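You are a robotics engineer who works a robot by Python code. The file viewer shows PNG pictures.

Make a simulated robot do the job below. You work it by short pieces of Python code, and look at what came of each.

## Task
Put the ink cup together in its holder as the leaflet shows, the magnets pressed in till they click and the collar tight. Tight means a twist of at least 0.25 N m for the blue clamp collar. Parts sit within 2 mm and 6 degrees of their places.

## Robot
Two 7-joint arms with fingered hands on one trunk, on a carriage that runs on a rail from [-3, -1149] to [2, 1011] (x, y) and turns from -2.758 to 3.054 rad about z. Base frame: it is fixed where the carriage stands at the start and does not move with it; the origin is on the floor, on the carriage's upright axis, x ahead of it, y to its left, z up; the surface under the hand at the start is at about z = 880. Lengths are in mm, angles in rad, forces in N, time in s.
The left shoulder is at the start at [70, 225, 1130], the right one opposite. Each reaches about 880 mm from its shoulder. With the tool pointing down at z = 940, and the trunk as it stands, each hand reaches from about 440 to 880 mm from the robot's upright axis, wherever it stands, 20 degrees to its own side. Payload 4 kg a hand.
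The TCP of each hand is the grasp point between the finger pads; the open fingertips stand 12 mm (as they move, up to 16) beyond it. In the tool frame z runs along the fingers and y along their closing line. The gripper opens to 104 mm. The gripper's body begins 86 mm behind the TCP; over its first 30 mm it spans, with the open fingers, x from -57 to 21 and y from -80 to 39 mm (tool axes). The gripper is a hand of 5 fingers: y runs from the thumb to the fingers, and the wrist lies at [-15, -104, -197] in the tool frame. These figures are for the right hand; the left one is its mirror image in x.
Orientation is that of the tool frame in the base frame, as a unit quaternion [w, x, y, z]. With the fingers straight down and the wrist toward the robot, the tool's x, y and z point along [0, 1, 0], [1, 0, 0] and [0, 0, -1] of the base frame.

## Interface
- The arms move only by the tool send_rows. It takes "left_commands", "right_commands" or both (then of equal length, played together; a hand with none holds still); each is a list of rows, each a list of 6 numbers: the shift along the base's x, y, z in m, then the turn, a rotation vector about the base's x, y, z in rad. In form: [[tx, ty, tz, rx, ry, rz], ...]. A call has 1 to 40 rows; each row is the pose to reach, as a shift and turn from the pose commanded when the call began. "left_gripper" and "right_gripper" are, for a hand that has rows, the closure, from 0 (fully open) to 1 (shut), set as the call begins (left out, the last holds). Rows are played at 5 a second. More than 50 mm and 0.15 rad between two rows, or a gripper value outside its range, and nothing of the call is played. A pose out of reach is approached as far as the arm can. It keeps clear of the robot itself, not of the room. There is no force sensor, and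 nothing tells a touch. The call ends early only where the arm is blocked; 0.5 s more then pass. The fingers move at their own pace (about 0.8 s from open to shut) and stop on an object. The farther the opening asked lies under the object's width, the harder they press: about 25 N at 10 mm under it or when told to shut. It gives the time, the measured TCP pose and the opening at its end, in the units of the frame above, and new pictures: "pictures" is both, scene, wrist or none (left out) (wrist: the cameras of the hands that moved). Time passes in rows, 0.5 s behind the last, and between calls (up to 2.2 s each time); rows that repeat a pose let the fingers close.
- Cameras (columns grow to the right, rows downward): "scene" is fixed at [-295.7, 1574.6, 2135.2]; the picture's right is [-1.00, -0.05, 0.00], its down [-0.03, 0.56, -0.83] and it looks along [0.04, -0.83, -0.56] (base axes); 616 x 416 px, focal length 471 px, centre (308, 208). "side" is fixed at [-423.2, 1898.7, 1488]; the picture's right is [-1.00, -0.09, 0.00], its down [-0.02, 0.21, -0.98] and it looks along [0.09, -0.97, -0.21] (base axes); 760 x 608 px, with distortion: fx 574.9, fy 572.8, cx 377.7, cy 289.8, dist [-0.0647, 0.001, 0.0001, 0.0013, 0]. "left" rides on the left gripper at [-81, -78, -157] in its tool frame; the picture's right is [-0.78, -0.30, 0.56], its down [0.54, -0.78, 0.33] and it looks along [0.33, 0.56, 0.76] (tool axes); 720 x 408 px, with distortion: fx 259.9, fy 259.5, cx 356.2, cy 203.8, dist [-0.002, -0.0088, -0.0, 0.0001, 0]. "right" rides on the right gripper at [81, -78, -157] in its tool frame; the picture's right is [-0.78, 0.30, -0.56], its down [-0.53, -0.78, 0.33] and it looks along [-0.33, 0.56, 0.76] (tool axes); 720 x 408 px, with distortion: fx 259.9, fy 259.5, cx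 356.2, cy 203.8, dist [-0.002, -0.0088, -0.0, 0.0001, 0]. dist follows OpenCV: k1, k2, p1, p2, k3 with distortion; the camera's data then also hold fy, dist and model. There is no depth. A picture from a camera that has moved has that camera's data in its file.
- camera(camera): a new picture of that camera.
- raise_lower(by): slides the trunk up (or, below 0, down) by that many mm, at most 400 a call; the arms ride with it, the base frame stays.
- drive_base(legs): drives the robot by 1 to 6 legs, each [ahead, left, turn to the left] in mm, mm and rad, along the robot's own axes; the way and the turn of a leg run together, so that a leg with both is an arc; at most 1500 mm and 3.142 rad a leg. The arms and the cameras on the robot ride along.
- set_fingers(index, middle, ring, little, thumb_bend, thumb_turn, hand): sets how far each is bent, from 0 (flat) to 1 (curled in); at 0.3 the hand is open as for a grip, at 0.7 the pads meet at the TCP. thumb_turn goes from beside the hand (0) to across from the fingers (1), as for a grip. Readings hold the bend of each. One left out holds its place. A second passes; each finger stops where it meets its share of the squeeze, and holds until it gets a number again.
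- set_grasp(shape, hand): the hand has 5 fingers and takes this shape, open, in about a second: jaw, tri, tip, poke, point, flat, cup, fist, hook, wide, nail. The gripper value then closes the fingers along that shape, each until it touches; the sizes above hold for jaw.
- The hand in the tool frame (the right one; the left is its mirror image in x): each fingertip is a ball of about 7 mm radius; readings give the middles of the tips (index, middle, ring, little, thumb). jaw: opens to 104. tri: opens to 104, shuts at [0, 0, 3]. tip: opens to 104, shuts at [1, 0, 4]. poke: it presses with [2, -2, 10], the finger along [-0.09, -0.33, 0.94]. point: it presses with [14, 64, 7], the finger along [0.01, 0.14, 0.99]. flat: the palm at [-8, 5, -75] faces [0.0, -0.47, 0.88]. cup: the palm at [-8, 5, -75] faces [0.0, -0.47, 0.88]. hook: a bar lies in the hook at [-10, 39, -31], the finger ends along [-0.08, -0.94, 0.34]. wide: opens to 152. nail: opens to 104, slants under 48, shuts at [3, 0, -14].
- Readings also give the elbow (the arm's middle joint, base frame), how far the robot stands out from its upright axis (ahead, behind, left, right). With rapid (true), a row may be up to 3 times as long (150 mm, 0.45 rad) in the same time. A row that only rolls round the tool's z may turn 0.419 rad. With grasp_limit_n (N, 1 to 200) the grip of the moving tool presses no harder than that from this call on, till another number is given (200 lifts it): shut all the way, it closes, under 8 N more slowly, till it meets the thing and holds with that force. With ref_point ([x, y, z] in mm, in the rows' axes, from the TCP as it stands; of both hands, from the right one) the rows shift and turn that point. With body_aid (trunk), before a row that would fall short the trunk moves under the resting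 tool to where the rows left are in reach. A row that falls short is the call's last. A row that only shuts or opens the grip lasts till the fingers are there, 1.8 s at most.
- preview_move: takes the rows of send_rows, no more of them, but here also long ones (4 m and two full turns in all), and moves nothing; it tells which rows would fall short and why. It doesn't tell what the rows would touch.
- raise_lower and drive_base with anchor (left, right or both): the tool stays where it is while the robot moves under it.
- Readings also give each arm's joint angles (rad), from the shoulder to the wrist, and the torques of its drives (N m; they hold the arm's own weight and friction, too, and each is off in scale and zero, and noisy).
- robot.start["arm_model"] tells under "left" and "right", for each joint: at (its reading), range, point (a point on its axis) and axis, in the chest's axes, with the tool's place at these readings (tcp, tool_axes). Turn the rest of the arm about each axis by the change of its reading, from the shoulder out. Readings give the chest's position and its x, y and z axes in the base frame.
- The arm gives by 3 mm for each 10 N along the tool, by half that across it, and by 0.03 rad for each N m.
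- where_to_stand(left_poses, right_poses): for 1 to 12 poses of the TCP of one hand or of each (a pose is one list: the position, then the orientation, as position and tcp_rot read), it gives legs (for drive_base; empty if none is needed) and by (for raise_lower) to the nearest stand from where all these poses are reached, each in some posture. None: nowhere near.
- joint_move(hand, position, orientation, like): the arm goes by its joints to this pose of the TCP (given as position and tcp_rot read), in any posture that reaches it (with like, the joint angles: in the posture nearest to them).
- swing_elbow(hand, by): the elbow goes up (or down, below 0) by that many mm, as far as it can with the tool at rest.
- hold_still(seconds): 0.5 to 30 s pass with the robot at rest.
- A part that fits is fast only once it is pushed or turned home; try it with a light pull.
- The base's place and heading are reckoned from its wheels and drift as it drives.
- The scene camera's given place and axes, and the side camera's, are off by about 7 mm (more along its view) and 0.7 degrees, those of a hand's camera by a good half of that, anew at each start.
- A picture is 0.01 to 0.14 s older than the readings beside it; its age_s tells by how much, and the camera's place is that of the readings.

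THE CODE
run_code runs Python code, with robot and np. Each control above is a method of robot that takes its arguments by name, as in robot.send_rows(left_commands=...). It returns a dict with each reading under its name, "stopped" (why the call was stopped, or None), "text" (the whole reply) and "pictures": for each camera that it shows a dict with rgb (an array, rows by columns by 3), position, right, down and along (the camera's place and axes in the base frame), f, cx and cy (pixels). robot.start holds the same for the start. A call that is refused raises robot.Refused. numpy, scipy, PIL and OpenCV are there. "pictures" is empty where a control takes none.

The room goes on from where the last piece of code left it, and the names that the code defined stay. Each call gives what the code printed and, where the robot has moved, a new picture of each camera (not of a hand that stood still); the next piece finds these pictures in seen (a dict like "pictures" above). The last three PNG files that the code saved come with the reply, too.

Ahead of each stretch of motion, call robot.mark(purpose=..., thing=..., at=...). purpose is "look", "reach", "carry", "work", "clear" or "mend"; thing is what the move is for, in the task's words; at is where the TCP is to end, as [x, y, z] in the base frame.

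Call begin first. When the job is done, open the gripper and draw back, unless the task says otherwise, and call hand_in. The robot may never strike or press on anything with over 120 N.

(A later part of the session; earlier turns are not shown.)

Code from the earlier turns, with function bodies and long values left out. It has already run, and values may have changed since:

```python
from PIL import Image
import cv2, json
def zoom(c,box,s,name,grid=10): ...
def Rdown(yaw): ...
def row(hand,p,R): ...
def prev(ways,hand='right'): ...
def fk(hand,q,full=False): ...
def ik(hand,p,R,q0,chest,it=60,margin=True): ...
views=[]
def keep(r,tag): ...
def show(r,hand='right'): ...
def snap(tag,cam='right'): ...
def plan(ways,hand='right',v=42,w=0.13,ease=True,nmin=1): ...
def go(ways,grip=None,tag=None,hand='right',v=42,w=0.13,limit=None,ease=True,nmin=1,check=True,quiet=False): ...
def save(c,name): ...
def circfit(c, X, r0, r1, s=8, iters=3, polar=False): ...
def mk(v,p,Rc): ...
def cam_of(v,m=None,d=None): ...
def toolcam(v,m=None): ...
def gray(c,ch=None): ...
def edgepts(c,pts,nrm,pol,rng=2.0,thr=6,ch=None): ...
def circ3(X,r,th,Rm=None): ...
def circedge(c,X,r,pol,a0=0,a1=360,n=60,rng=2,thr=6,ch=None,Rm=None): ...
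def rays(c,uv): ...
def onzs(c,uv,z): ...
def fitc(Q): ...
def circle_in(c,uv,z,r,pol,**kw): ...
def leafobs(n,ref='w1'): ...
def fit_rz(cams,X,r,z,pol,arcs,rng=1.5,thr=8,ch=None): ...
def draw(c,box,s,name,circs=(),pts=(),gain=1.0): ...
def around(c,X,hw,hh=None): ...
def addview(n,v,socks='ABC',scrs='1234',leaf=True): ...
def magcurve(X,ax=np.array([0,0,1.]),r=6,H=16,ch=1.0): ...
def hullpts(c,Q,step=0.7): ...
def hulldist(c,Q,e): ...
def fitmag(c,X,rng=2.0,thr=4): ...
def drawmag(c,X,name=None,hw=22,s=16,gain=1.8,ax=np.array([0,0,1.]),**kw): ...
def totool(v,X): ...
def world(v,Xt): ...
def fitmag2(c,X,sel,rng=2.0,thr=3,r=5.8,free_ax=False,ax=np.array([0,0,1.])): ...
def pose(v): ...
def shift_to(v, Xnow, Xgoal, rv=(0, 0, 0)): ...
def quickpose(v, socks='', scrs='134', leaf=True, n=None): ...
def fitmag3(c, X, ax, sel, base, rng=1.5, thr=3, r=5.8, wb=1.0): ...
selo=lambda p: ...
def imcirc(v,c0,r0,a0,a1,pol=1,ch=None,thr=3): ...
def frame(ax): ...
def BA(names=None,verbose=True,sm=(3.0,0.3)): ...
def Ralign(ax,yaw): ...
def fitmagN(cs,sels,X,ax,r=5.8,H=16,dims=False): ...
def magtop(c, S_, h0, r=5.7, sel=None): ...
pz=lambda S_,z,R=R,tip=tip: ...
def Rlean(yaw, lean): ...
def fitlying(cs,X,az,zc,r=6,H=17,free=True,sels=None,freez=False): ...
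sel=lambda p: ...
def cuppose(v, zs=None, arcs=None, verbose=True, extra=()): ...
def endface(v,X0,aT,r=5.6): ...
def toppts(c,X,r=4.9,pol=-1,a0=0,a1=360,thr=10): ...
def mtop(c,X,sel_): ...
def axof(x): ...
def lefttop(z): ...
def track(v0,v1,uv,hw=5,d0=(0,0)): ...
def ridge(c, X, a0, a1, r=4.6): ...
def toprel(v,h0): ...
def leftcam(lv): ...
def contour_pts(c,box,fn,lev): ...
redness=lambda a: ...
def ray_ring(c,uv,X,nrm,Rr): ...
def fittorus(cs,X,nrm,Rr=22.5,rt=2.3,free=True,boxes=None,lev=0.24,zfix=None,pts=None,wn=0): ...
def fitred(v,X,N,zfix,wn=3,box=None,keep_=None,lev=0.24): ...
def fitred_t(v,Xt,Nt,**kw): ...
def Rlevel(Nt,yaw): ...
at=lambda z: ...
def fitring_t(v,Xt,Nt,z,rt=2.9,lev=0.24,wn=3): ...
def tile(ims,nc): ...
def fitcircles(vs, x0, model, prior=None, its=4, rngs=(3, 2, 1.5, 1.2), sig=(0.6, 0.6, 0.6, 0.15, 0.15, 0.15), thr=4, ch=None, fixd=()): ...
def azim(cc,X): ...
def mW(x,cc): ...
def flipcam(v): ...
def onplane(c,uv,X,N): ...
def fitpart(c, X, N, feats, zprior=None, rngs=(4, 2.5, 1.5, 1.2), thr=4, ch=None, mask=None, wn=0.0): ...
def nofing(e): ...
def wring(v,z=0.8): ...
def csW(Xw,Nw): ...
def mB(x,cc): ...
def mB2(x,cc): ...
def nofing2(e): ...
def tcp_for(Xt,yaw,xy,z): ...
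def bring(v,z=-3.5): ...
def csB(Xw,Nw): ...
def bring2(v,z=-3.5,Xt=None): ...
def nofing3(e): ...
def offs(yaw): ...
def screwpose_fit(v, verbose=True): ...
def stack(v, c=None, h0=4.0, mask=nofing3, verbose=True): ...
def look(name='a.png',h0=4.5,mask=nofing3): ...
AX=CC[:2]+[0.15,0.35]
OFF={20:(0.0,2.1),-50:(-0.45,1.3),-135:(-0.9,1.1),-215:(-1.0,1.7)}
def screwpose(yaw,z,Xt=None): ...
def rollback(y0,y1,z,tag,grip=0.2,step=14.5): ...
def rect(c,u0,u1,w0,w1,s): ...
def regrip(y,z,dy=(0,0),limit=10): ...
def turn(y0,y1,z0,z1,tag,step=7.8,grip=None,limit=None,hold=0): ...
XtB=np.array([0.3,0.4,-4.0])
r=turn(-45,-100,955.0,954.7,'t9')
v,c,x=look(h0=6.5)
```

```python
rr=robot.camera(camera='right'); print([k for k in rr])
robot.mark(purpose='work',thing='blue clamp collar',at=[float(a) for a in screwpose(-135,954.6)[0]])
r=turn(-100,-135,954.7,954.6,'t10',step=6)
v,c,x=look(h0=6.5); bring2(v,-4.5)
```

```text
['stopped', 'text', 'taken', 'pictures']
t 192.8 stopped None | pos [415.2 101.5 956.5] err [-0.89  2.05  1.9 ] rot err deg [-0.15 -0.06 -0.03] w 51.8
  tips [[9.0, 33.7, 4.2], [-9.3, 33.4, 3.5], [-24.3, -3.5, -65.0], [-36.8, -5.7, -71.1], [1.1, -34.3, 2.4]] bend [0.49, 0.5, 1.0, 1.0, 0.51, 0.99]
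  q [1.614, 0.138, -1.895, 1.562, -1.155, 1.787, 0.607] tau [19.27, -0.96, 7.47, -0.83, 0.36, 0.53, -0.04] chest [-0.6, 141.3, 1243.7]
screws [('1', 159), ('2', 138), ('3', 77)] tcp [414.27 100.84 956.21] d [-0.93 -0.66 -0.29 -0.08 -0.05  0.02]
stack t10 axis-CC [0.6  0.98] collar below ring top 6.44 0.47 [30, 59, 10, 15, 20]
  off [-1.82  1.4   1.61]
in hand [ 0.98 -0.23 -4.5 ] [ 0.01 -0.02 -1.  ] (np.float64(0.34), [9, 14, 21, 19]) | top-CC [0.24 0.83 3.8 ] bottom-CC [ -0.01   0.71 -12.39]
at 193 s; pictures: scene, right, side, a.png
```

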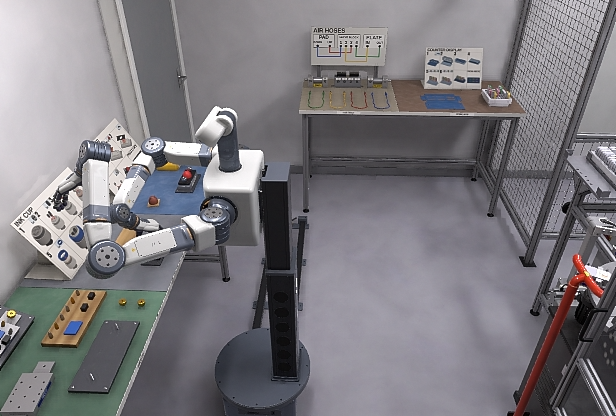

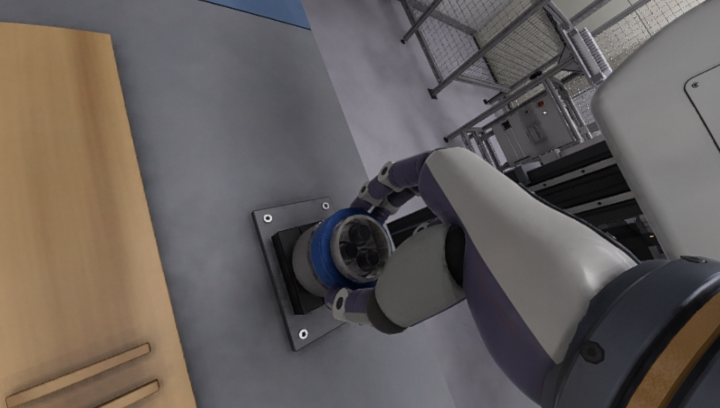

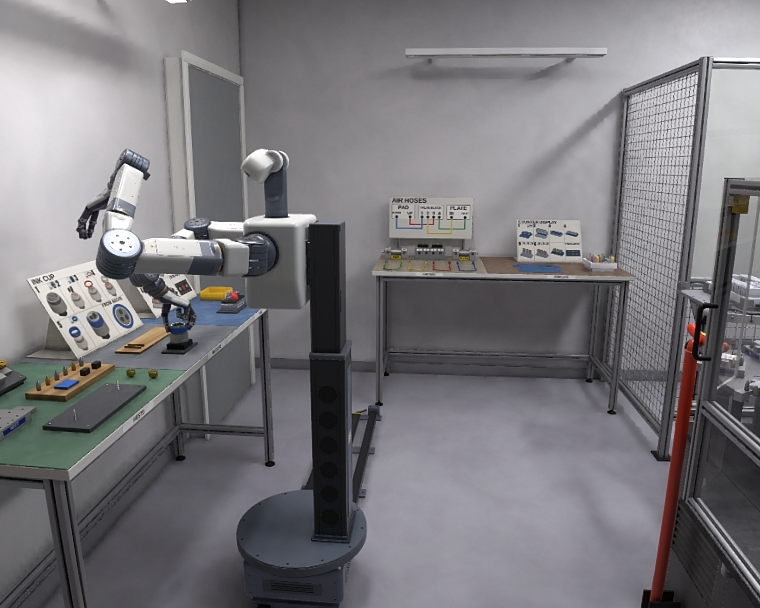

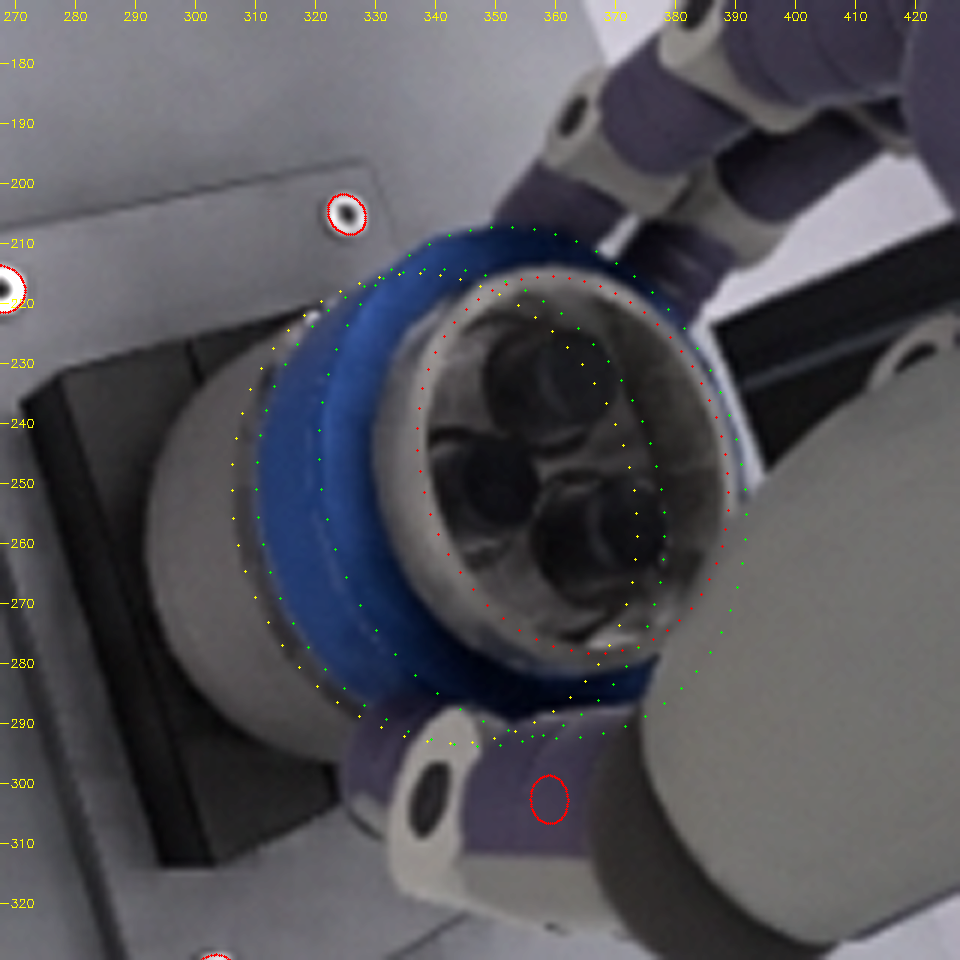

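```python
robot.mark(purpose='work',thing='blue clamp collar',at=[float(a) for a in screwpose(-215,954.3)[0]])
r=turn(-135,-175,954.6,954.45,'t11',step=7)
ycur=-175
if r['right_joint torques'][6]<0.14:
    r=turn(-175,-215,954.45,954.3,'t12',step=7); ycur=-215
v,c,x=look(h0=7); bring2(v,-4.5)
```

```text
t 194.5 stopped None | pos [416.  102.1 955.4] err [-0.49  3.21  0.95] rot err deg [-0.07 -0.25 -0.06] w 51.6
  tips [[9.0, 33.7, 4.2], [-9.3, 33.4, 3.5], [-24.3, -3.5, -65.0], [-36.8, -5.7, -71.1], [0.4, -34.8, 2.8]] bend [0.49, 0.5, 1.0, 1.0, 0.5, 1.0]
  q [1.58, 0.283, -1.861, 1.534, -0.969, 1.574, 1.075] tau [19.67, -1.76, 8.38, -1.13, 0.58, 0.11, -0.01] chest [-1.0, 141.7, 1246.1]
t 196.1 stopped None | pos [416.1  99.3 956. ] err [-0.62  1.13  1.7 ] rot err deg [-0.21  0.15  0.03] w 51.6
  tips [[9.0, 33.7, 4.2], [-9.3, 33.4, 3.5], [-24.3, -3.5, -65.0], [-36.8, -5.7, -71.1], [-0.3, -35.3, 2.8]] bend [0.5, 0.5, 1.0, 1.0, 0.5, 1.0]
  q [1.593, 0.485, -1.876, 1.681, -0.902, 1.199, 1.576] tau [18.99, -0.81, 7.98, -0.49, 0.55, -0.31, 0.06] chest [-0.6, 142.2, 1245.2]
screws [('2', 110), ('3', 129)] tcp [414.94 100.07 955.93] d [-1.16  0.77 -0.07 -0.04  0.01  0.05]
stack t12 axis-CC [ 0.06 -0.19] collar below ring top 7.55 0.65 [27, 59, 22, 13, 19]
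  off [-1.78  1.9   1.63]
in hand [ 0.71 -0.27 -4.5 ] [ 0.01 -0.01 -1.  ] (np.float64(0.43), [23, 14, 20, 24]) | top-CC [-0.11 -0.16  3.52] bottom-CC [ -0.2    0.03 -12.68]
at 196 s; pictures: scene, right, side, a.png
```

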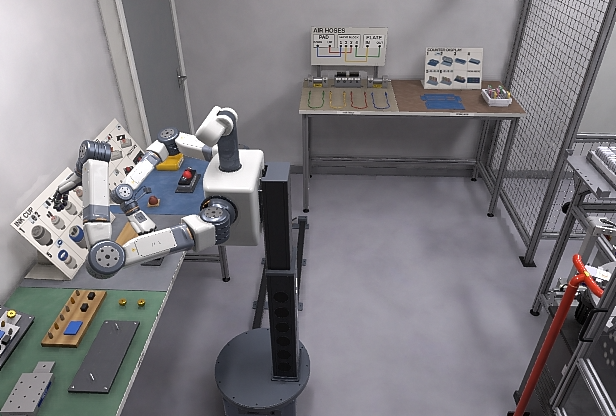

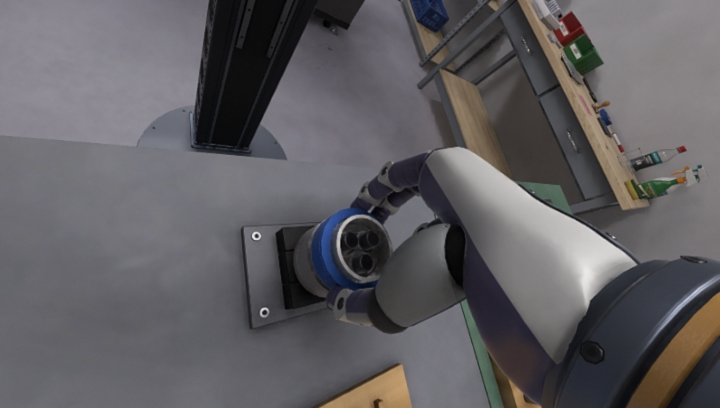

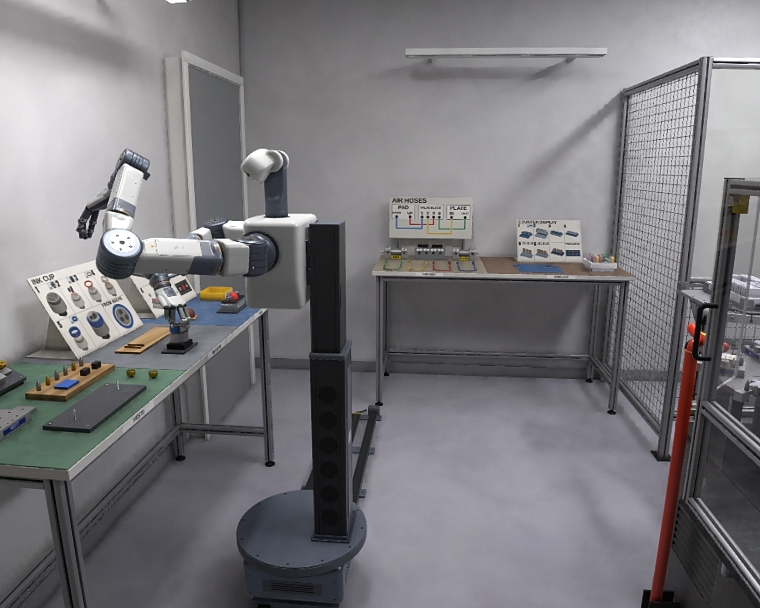

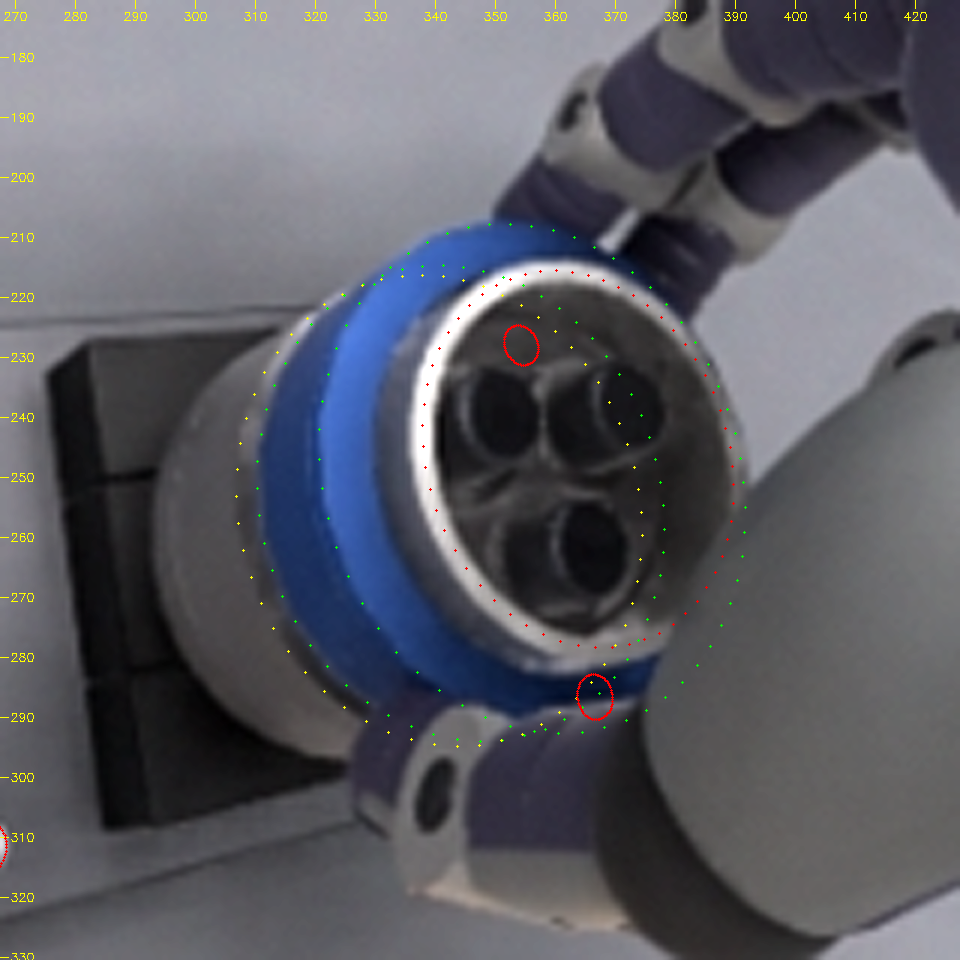

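```python
OFF[20]=(-0.3,1.3)
robot.mark(purpose='reach',thing='blue clamp collar',at=[float(a) for a in screwpose(20,954.7)[0]])
r=rollback(-215,20,954.7,'u4')
v,c,x=look('b.png',h0=7.2,mask=None)
assert np.linalg.norm(x[:2]-AX)<1.2 and np.linalg.norm(pose(v)[0][:2]+Rdown(20).apply(XtB)[:2]-AX)<2
robot.mark(purpose='work',thing='blue clamp collar',at=[float(a) for a in screwpose(-25,954.4)[0]])
r=regrip(20,954.7,limit=12); print(r['right_gripper_width'],r['right_fingertips'],r['right_joint torques'])
assert r['right_gripper_width']<56
OFF[20]=(-0.3,1.7)
r=turn(20,-25,954.6,954.4,'t13',step=7)
v,c,x=look(h0=7.2); bring2(v,-4.5)
```

```text
t 201.2 stopped None | pos [413.8 100.2 956.9] err [-1.25  2.07  2.2 ] rot err deg [ 0.12 -0.23  0.04] w 85.1
  tips [[9.1, 48.5, 3.9], [-9.0, 48.8, 3.4], [-24.8, -7.9, -55.7], [-36.2, -7.6, -62.1], [-0.7, -48.2, 2.8]] bend [0.37, 0.38, 0.95, 0.96, 0.38, 0.98]
  q [1.901, 0.421, -2.258, 2.328, -2.487, 1.065, -1.225] tau [15.04, -1.39, 5.41, -0.24, -0.64, 0.16, 0.04] chest [-0.3, 142.9, 1246.9]
screws [('1', 64), ('4', 132)] tcp [414.29 100.34 956.72] d [ 0.49  0.14 -0.18 -0.02  0.01 -0.01]
stack u4 axis-CC [0.3  0.25] collar below ring top 7.6 0.65 [28, 61, 27, 15, 27]
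  off [-0.76  2.2   2.02]
52.0 [[8.4, 33.7, 4.0], [-9.1, 34.3, 4.2], [-23.8, -6.6, -63.1], [-36.9, -8.2, -67.9], [-0.1, -33.7, 2.9]] [15.94, -1.97, 5.74, -0.25, -0.47, -0.06, 0.03]
t 205.7 stopped None | pos [413.1  98.7 955.1] err [-1.83  0.27  0.7 ] rot err deg [-0.13 -0.22 -0.16] w 51.9
  tips [[8.4, 33.7, 4.0], [-9.1, 34.3, 4.2], [-24.6, -4.0, -66.4], [-36.5, -6.3, -70.7], [-0.1, -33.7, 2.9]] bend [0.49, 0.49, 1.0, 1.0, 0.51, 1.0]
  q [1.787, 0.213, -2.07, 2.201, -2.087, 1.588, -0.642] tau [15.14, -1.74, 5.85, 0.1, -0.14, 0.25, 0.05] chest [-0.7, 142.5, 1241.9]
screws [('1', 126), ('4', 128)] tcp [414.64  99.39 955.37] d [ 1.54  0.69  0.27  0.06 -0.03 -0.  ]
stack t13 axis-CC [-0.24  0.  ] collar below ring top 6.88 0.51 [27, 59, 23, 13, 21]
  off [-0.29  0.96  0.97]
in hand [-0.5   0.35 -4.5 ] [-0.   -0.01 -1.  ] (np.float64(0.34), [23, 12, 21, 24]) | top-CC [-0.15 -0.7   2.96] bottom-CC [  0.03  -0.75 -13.24]
at 206 s; pictures: scene, right, side, b.png, a.png
```

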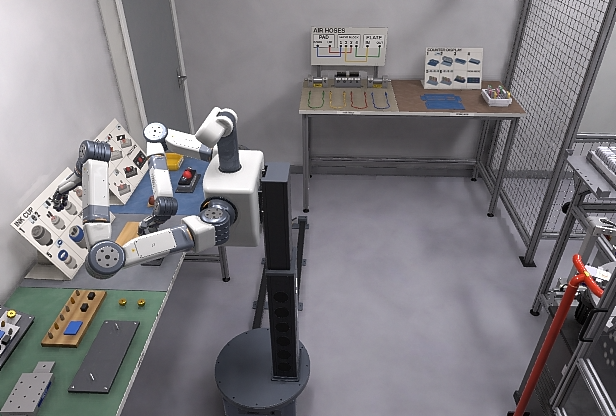

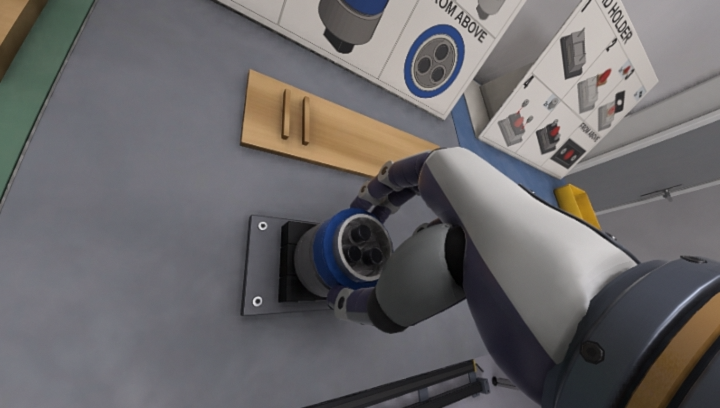

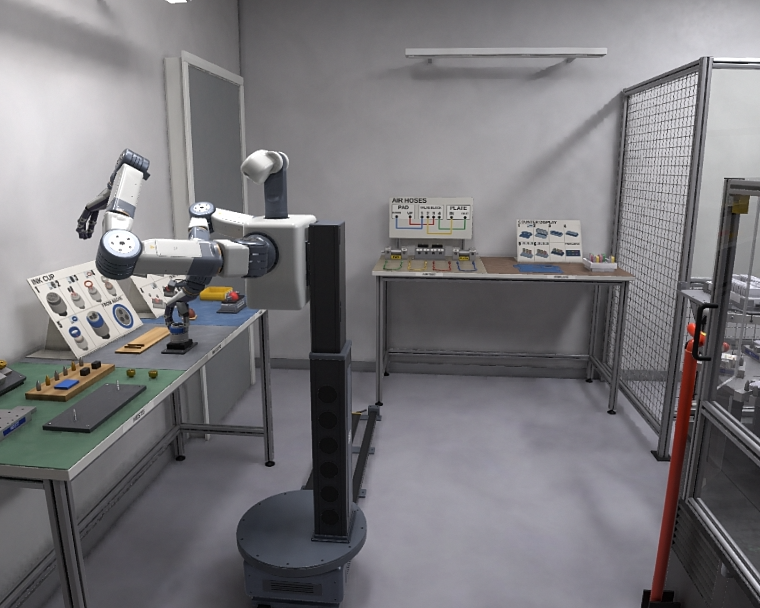

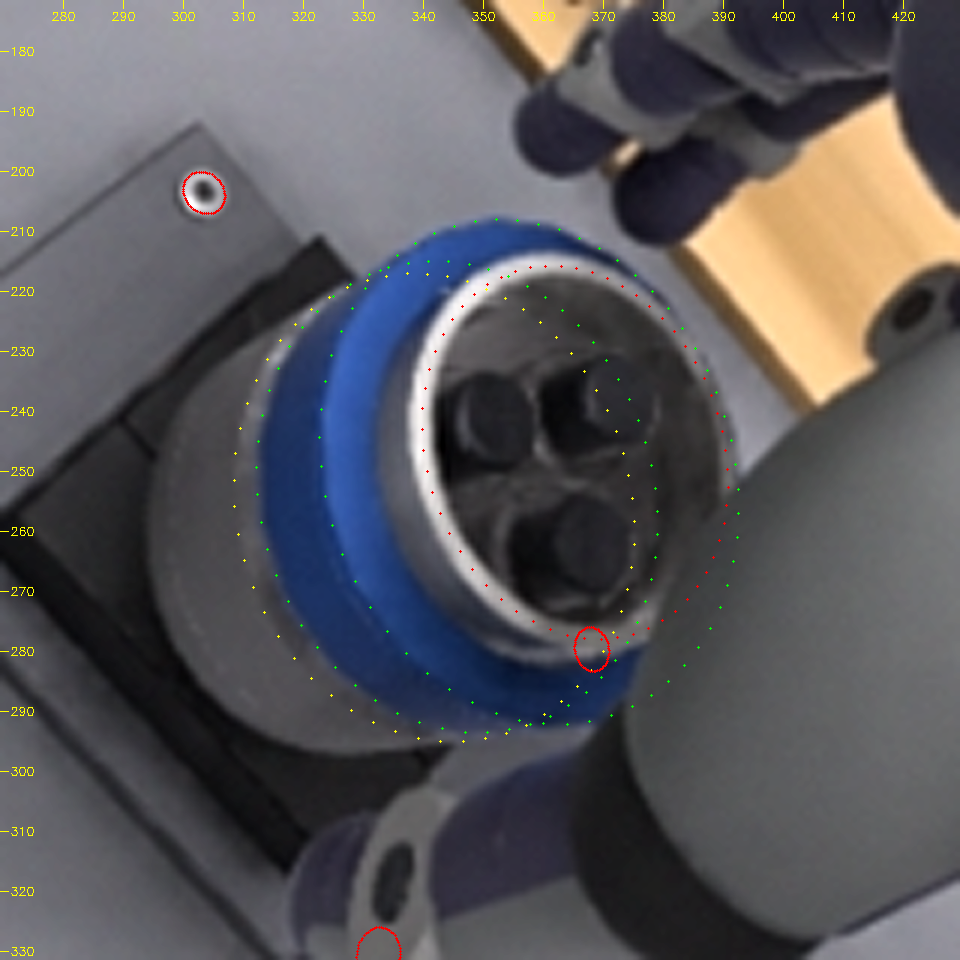

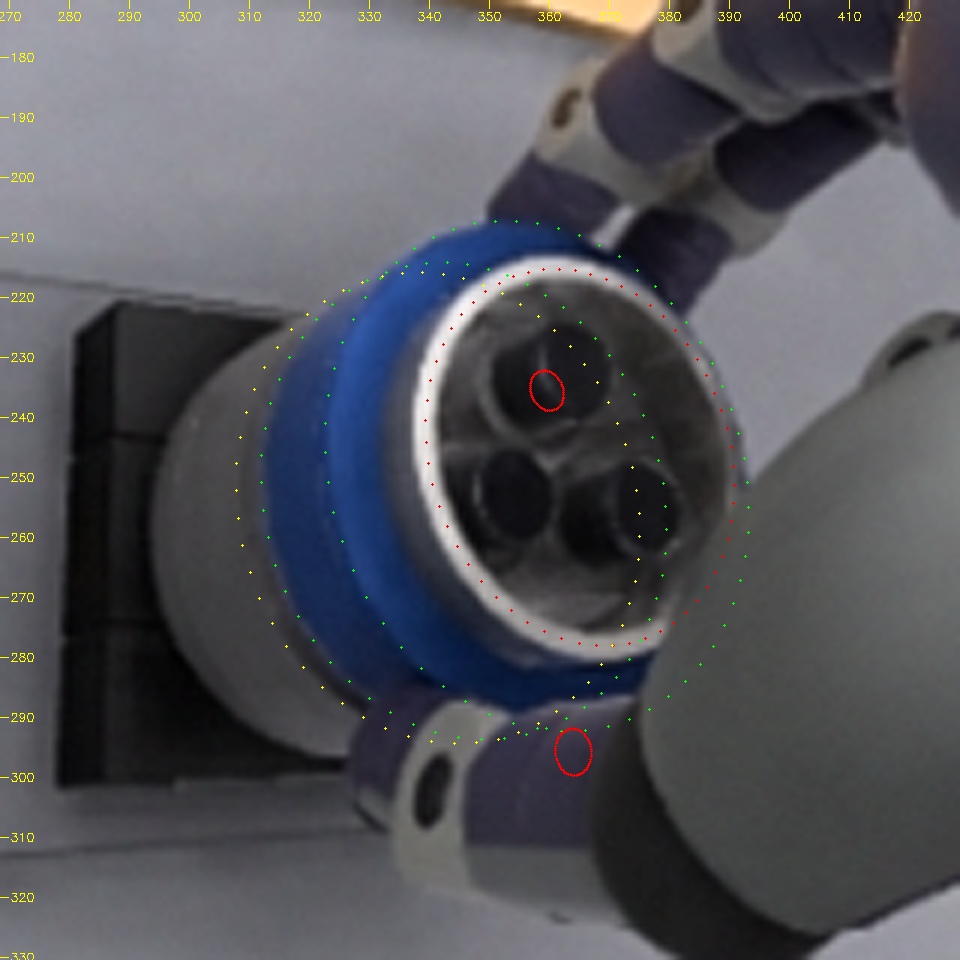

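```python
ycur=-25; zc=954.4
robot.mark(purpose='work',thing='blue clamp collar',at=[float(a) for a in screwpose(-145,953.9)[0]])
for i in range(3):
    r=turn(ycur,ycur-40,zc,zc-0.17,'t%d'%(14+i),step=7); ycur-=40; zc-=0.17
    if r['right_joint torques'][6]>0.13 or r['stopped']: break
print(ycur)
v,c,x=look(h0=7.2); bring2(v,-4.5)
```

```text
t 207.4 stopped None | pos [413.5  99.2 954.6] err [-1.63  0.18  0.37] rot err deg [-0.16  0.2  -0.18] w 52.2
  tips [[8.4, 33.7, 4.0], [-8.8, 34.5, 2.9], [-24.6, -4.0, -66.4], [-36.5, -5.6, -70.9], [0.2, -33.8, 2.7]] bend [0.49, 0.5, 1.0, 1.0, 0.51, 0.99]
  q [1.679, 0.115, -1.948, 1.941, -1.717, 1.829, -0.19] tau [17.3, -0.99, 6.92, -0.12, -0.11, 0.18, -0.02] chest [-0.9, 142.1, 1242.0]
t 209.3 stopped None | pos [415.9 100.6 956.3] err [0.26 1.25 2.24] rot err deg [ 0.01  0.11 -0.06] w 52.2
  tips [[8.4, 33.7, 4.0], [-8.8, 34.5, 2.9], [-24.6, -4.0, -66.4], [-36.5, -5.6, -70.9], [0.3, -34.7, 2.9]] bend [0.5, 0.5, 1.0, 1.0, 0.5, 1.0]
  q [1.676, 0.073, -1.97, 1.684, -1.339, 1.798, 0.253] tau [17.44, -0.81, 6.91, -1.26, 0.29, 0.53, -0.05] chest [0.1, 141.6, 1247.3]
t 211.1 stopped None | pos [416.3 100.5 956.3] err [0.1  1.17 2.41] rot err deg [0.11 0.2  0.08] w 51.8
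  tips [[10.5, 32.8, 4.1], [-8.2, 33.6, 2.8], [-24.6, -4.0, -66.4], [-36.5, -5.6, -70.9], [-1.1, -33.8, 2.8]] bend [0.5, 0.5, 1.0, 1.0, 0.51, 1.0]
  q [1.641, 0.155, -1.932, 1.538, -1.059, 1.716, 0.698] tau [18.95, -2.35, 8.11, -1.67, 0.52, 0.04, -0.02] chest [0.1, 141.1, 1242.6]
-145
screws [('1', 149), ('2', 139), ('3', 83)] tcp [415.13 100.17 954.93] d [-1.17 -0.33 -1.37 -0.06 -0.05 -0.02]
stack t16 axis-CC [0.6  1.17] collar below ring top 7.35 0.47 [20, 54, 9, 12, 20]
  off [-1.08  0.84  1.04]
in hand [-0.48  0.17 -4.5 ] [ 0. -0. -1.] (np.float64(0.38), [9, 13, 21, 18]) | top-CC [-0.15  0.95  2.52] bottom-CC [ -0.25   0.95 -13.68]
at 211 s; pictures: scene, right, side, a.png
```

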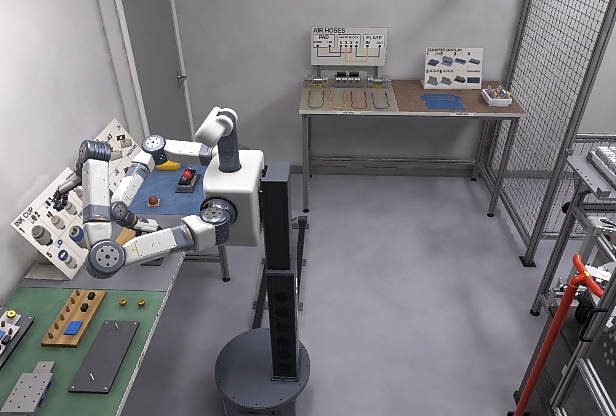

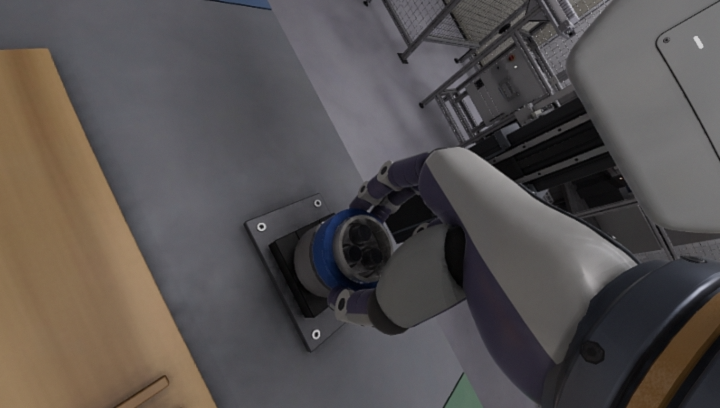

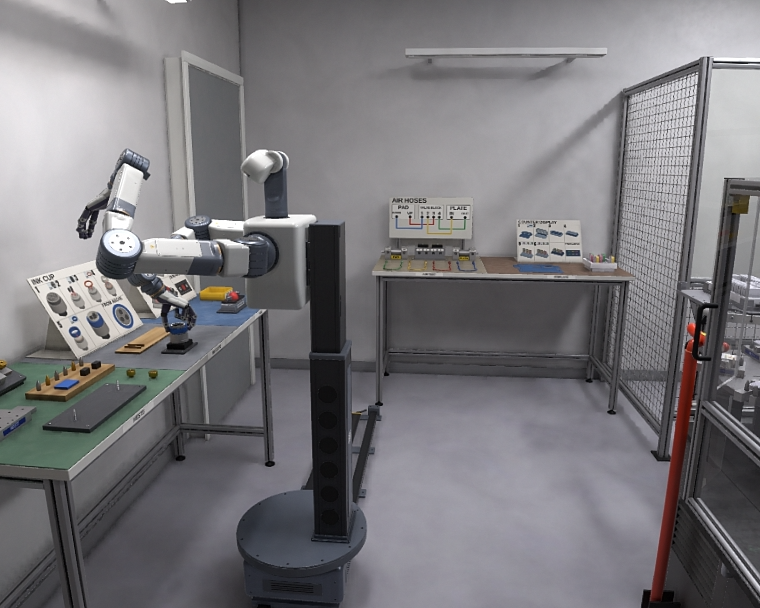

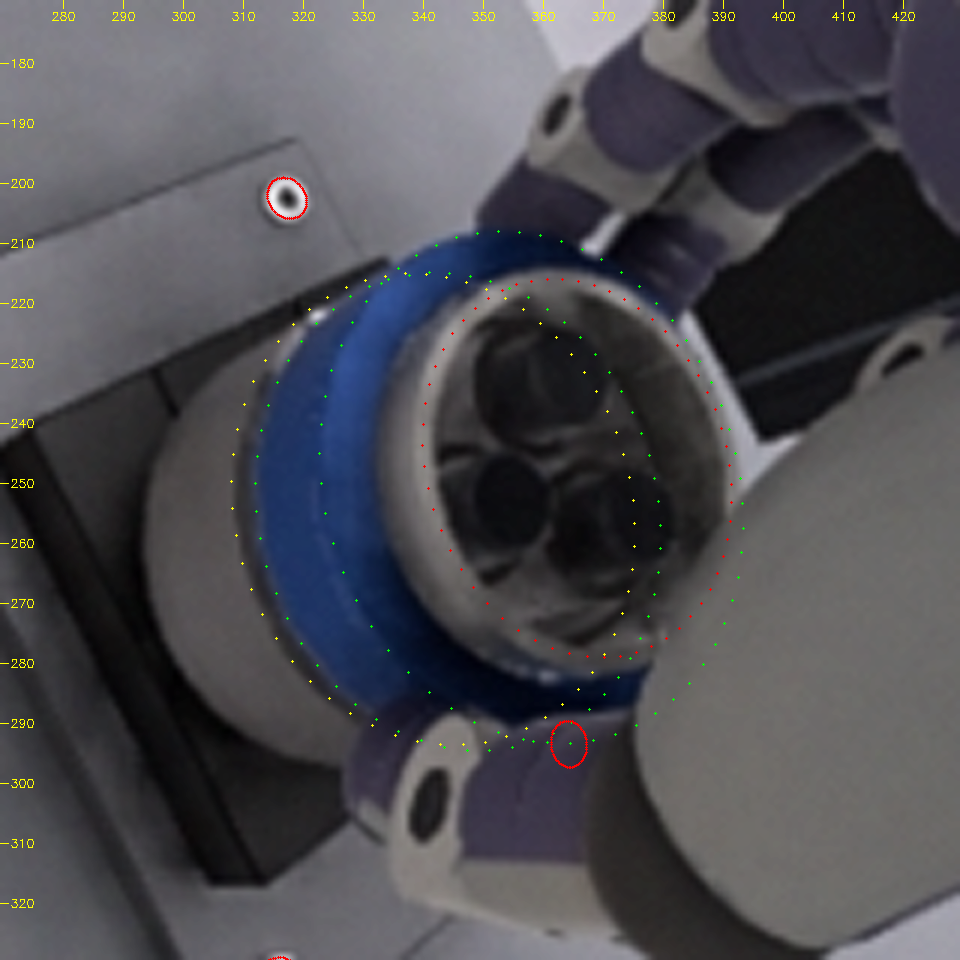

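```python
T={w['tag']:w for w in views}
tags=['k7','t1','t2','t3','t4','t5','t6','t7','t8','t9','t10','t11','t12','t13','t14','t15','t16']
def blob(w,box):
    g=cv2.resize(gray(w)[box[1]:box[3],box[0]:box[2]],None,fx=8,fy=8,interpolation=cv2.INTER_CUBIC)
    hi=np.percentile(g,75); lo=g.min(); m=(g<(hi+lo)/2).astype(np.uint8); n,lab,st,ce=cv2.connectedComponentsWithStats(m)
    ok=[i for i in range(1,n) if st[i,0]>0 and st[i,1]>0 and st[i,0]+st[i,2]<g.shape[1] and st[i,1]+st[i,3]<g.shape[0]]
    if not ok: return None
    i=max(ok,key=lambda i:st[i,4]); return ((ce[i]+.5)/8-.5+box[:2]).round(2)
for t in tags: print(t,'thumb',blob(T[t],(333,293,349,313)),'index',blob(T[t],(357,181,370,196)))
ims=[]
for t in ['t10','t13','t14','t15','t16','t12']:
    im=np.clip(zoom(T[t],(295,175,405,325),4.3,None,20)*1.7,0,255).astype(np.uint8); cv2.putText(im,t,(200,620),0,1,(255,255,255),2); ims.append(im)
Image.fromarray(tile(ims,3)).save('a.png')
```

```text
k7 thumb [340.37 302.77] index [363.5  188.35]
t1 thumb [340.01 303.46] index [362.63 188.77]
t2 thumb [341.14 304.38] index [363.67 188.97]
t3 thumb [341.33 304.7 ] index [363.04 188.95]
t4 thumb [340.69 304.08] index [363.17 188.5 ]
t5 thumb [340.92 302.67] index [362.77 189.2 ]
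t6 thumb [341.87 303.64] index [362.39 189.43]
t7 thumb [340.13 303.11] index [362.5  188.92]
t8 thumb [339.88 302.71] index [362.98 189.12]
t9 thumb [339.55 302.78] index [362.92 189.05]
t10 thumb [339.14 302.65] index [362.96 188.99]
t11 thumb [339.72 302.81] index [362.95 189.06]
t12 thumb [340.03 303.11] index [362.81 189.08]
t13 thumb [340.54 302.32] index [362.68 188.67]
t14 thumb [339.21 302.01] index [362.79 188.5 ]
t15 thumb [340.39 303.66] index [362.75 188.62]
t16 thumb [341.14 303.73] index [362.24 188.59]
at 211 s; pictures: a.png
```

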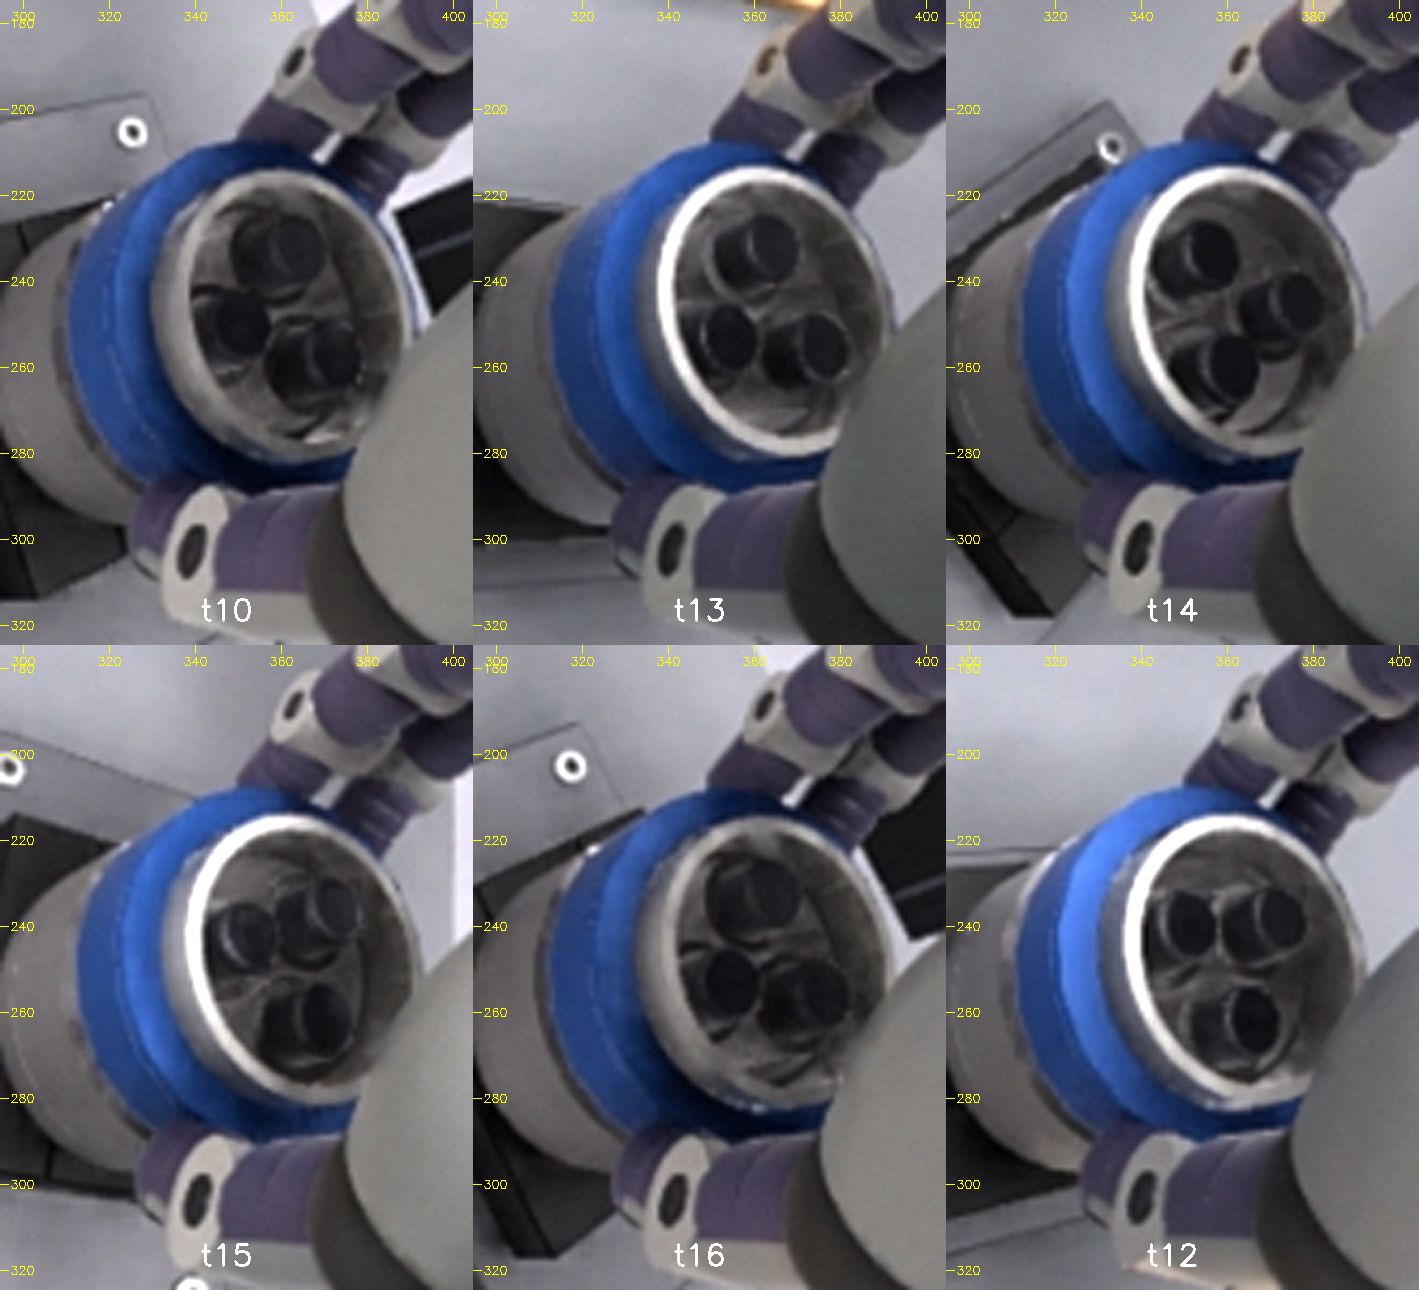

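```python
robot.mark(purpose='work',thing='blue clamp collar',at=[float(a) for a in screwpose(-215,953.6)[0]])
for i in range(2):
    r=turn(ycur,ycur-35,zc,zc-0.15,'t%d'%(17+i),step=7); ycur-=35; zc-=0.15
    print('thumb',blob(views[-1],(333,293,349,313)),'index',blob(views[-1],(357,181,370,196)))
    if r['right_joint torques'][6]>0.13 or r['stopped']: break
print(ycur)
v,c,x=look(h0=8.2); bring2(v,-4.5)
```

```text
t 212.8 stopped None | pos [415.8 100.7 956.6] err [-0.73  1.9   2.86] rot err deg [ 0.   -0.16  0.32] w 51.8
  tips [[7.8, 33.1, 4.3], [-7.1, 32.7, 3.3], [-24.6, -4.0, -66.4], [-36.5, -5.6, -70.9], [-1.9, -35.1, 2.2]] bend [0.5, 0.5, 1.0, 1.0, 0.5, 1.0]
  q [1.616, 0.298, -1.902, 1.552, -0.916, 1.51, 1.117] tau [20.64, -0.74, 8.41, -1.32, 0.97, -0.15, 0.15] chest [-0.1, 142.4, 1242.6]
thumb [342.57 304.31] index [363.17 189.4 ]
-180
screws [('2', 140), ('3', 114)] tcp [414.62 100.51 956.22] d [-1.18 -0.19 -0.38 -0.1   0.02 -0.01]
stack t17 axis-CC [0.03 1.44] collar below ring top 8.32 0.67 [19, 58, 14, 11, 20]
  off [-1.91  1.71  2.48]
in hand [ 0.04 -0.56 -4.5 ] [ 0.   -0.01 -1.  ] (np.float64(0.42), [14, 12, 20, 20]) | top-CC [0.3  0.98 3.81] bottom-CC [  0.24   1.01 -12.39]
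at 213 s; pictures: scene, right, side, a.png
```

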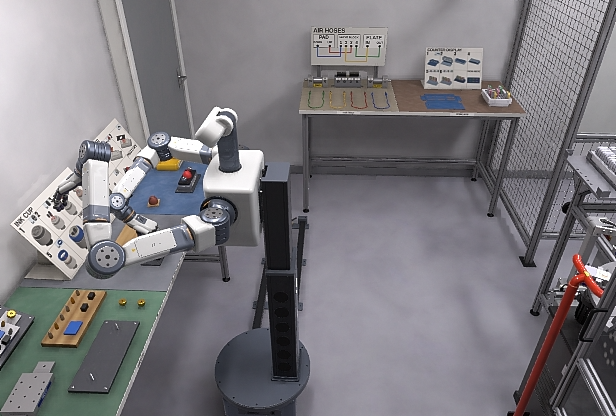

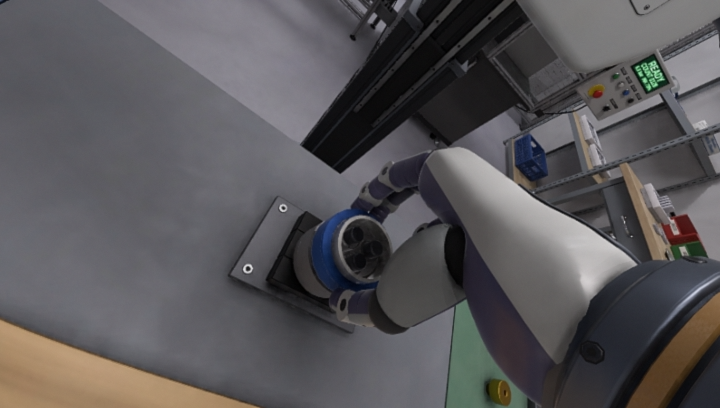

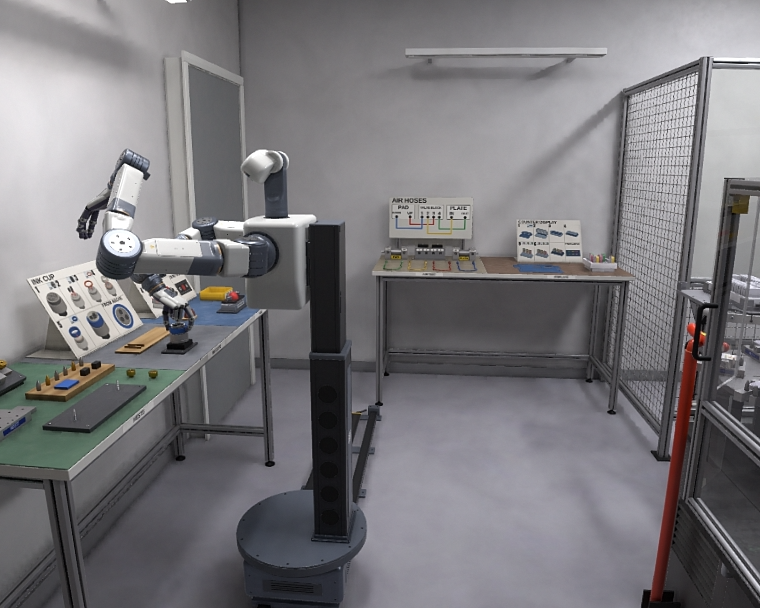

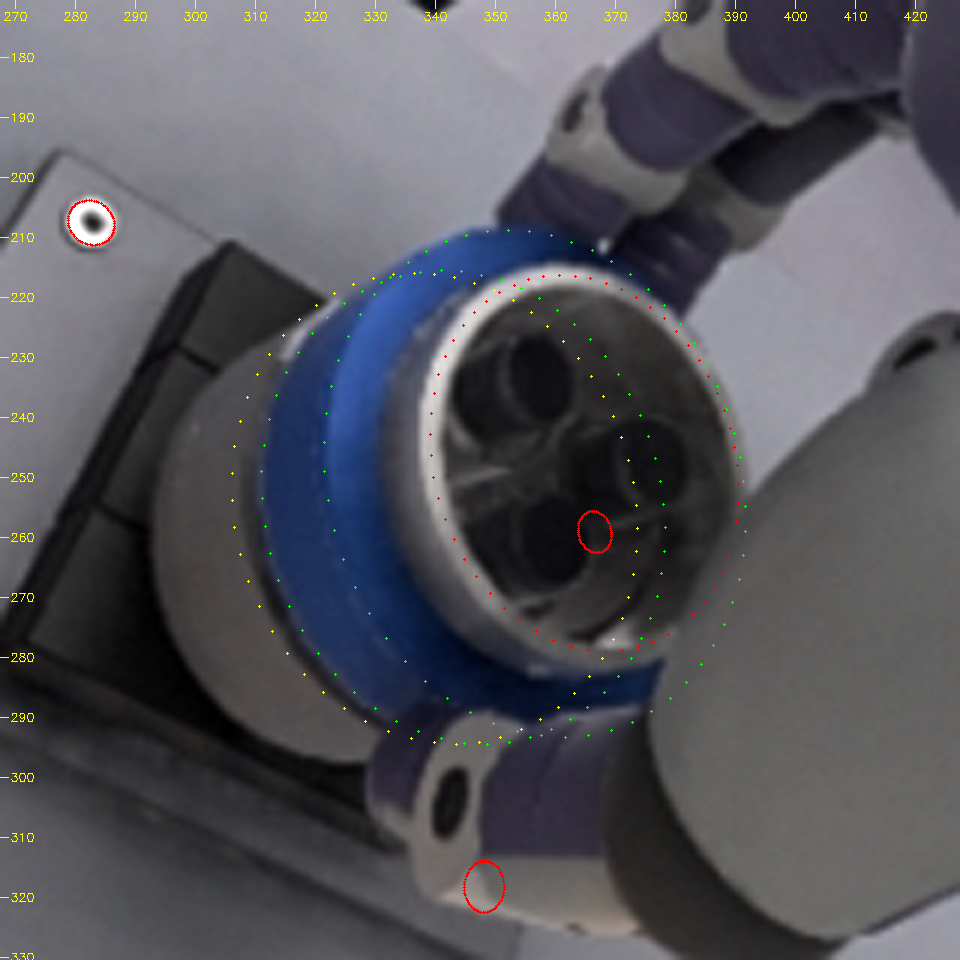

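```python
robot.mark(purpose='work',thing='blue clamp collar',at=[float(a) for a in screwpose(-194,953.7)[0]])
r=turn(ycur,ycur-14,zc,zc,'t19',step=4,grip=1.0,limit=18); ycur-=14
print('thumb',blob(views[-1],(333,293,352,315)),'index',blob(views[-1],(355,180,371,197)))
v,c,x=look(h0=8.2); bring2(v,-4.5)
```

```text
t 214.1 stopped None | pos [416.3 100.5 956.1] err [-0.33  1.94  2.36] rot err deg [ 0.16 -0.02  0.93] w 49.3
  tips [[9.6, 32.9, 3.6], [-7.1, 32.7, 3.3], [-24.6, -4.0, -66.4], [-36.5, -5.6, -70.9], [-2.1, -32.7, 2.7]] bend [0.5, 0.5, 1.0, 1.0, 0.54, 1.0]
  q [1.613, 0.363, -1.897, 1.585, -0.883, 1.401, 1.274] tau [19.46, -0.49, 8.33, -1.45, 0.9, -0.24, 0.43] chest [-0.2, 142.3, 1242.6]
thumb [343.47 303.08] index [362.17 188.69]
screws [('2', 131), ('3', 116)] tcp [415.14 100.6  955.69] d [-1.16  0.1  -0.41 -0.1   0.07  0.06]
stack t19 axis-CC [0.02 0.91] collar below ring top 8.41 0.55 [19, 59, 18, 11, 21]
  off [-1.49  2.05  1.95]
in hand [ 0.51  0.15 -4.5 ] [-0.   -0.01 -1.  ] (np.float64(0.43), [18, 11, 21, 22]) | top-CC [0.01 0.63 3.28] bottom-CC [ -0.12   0.67 -12.92]
at 214 s; pictures: scene, right, side, a.png
```

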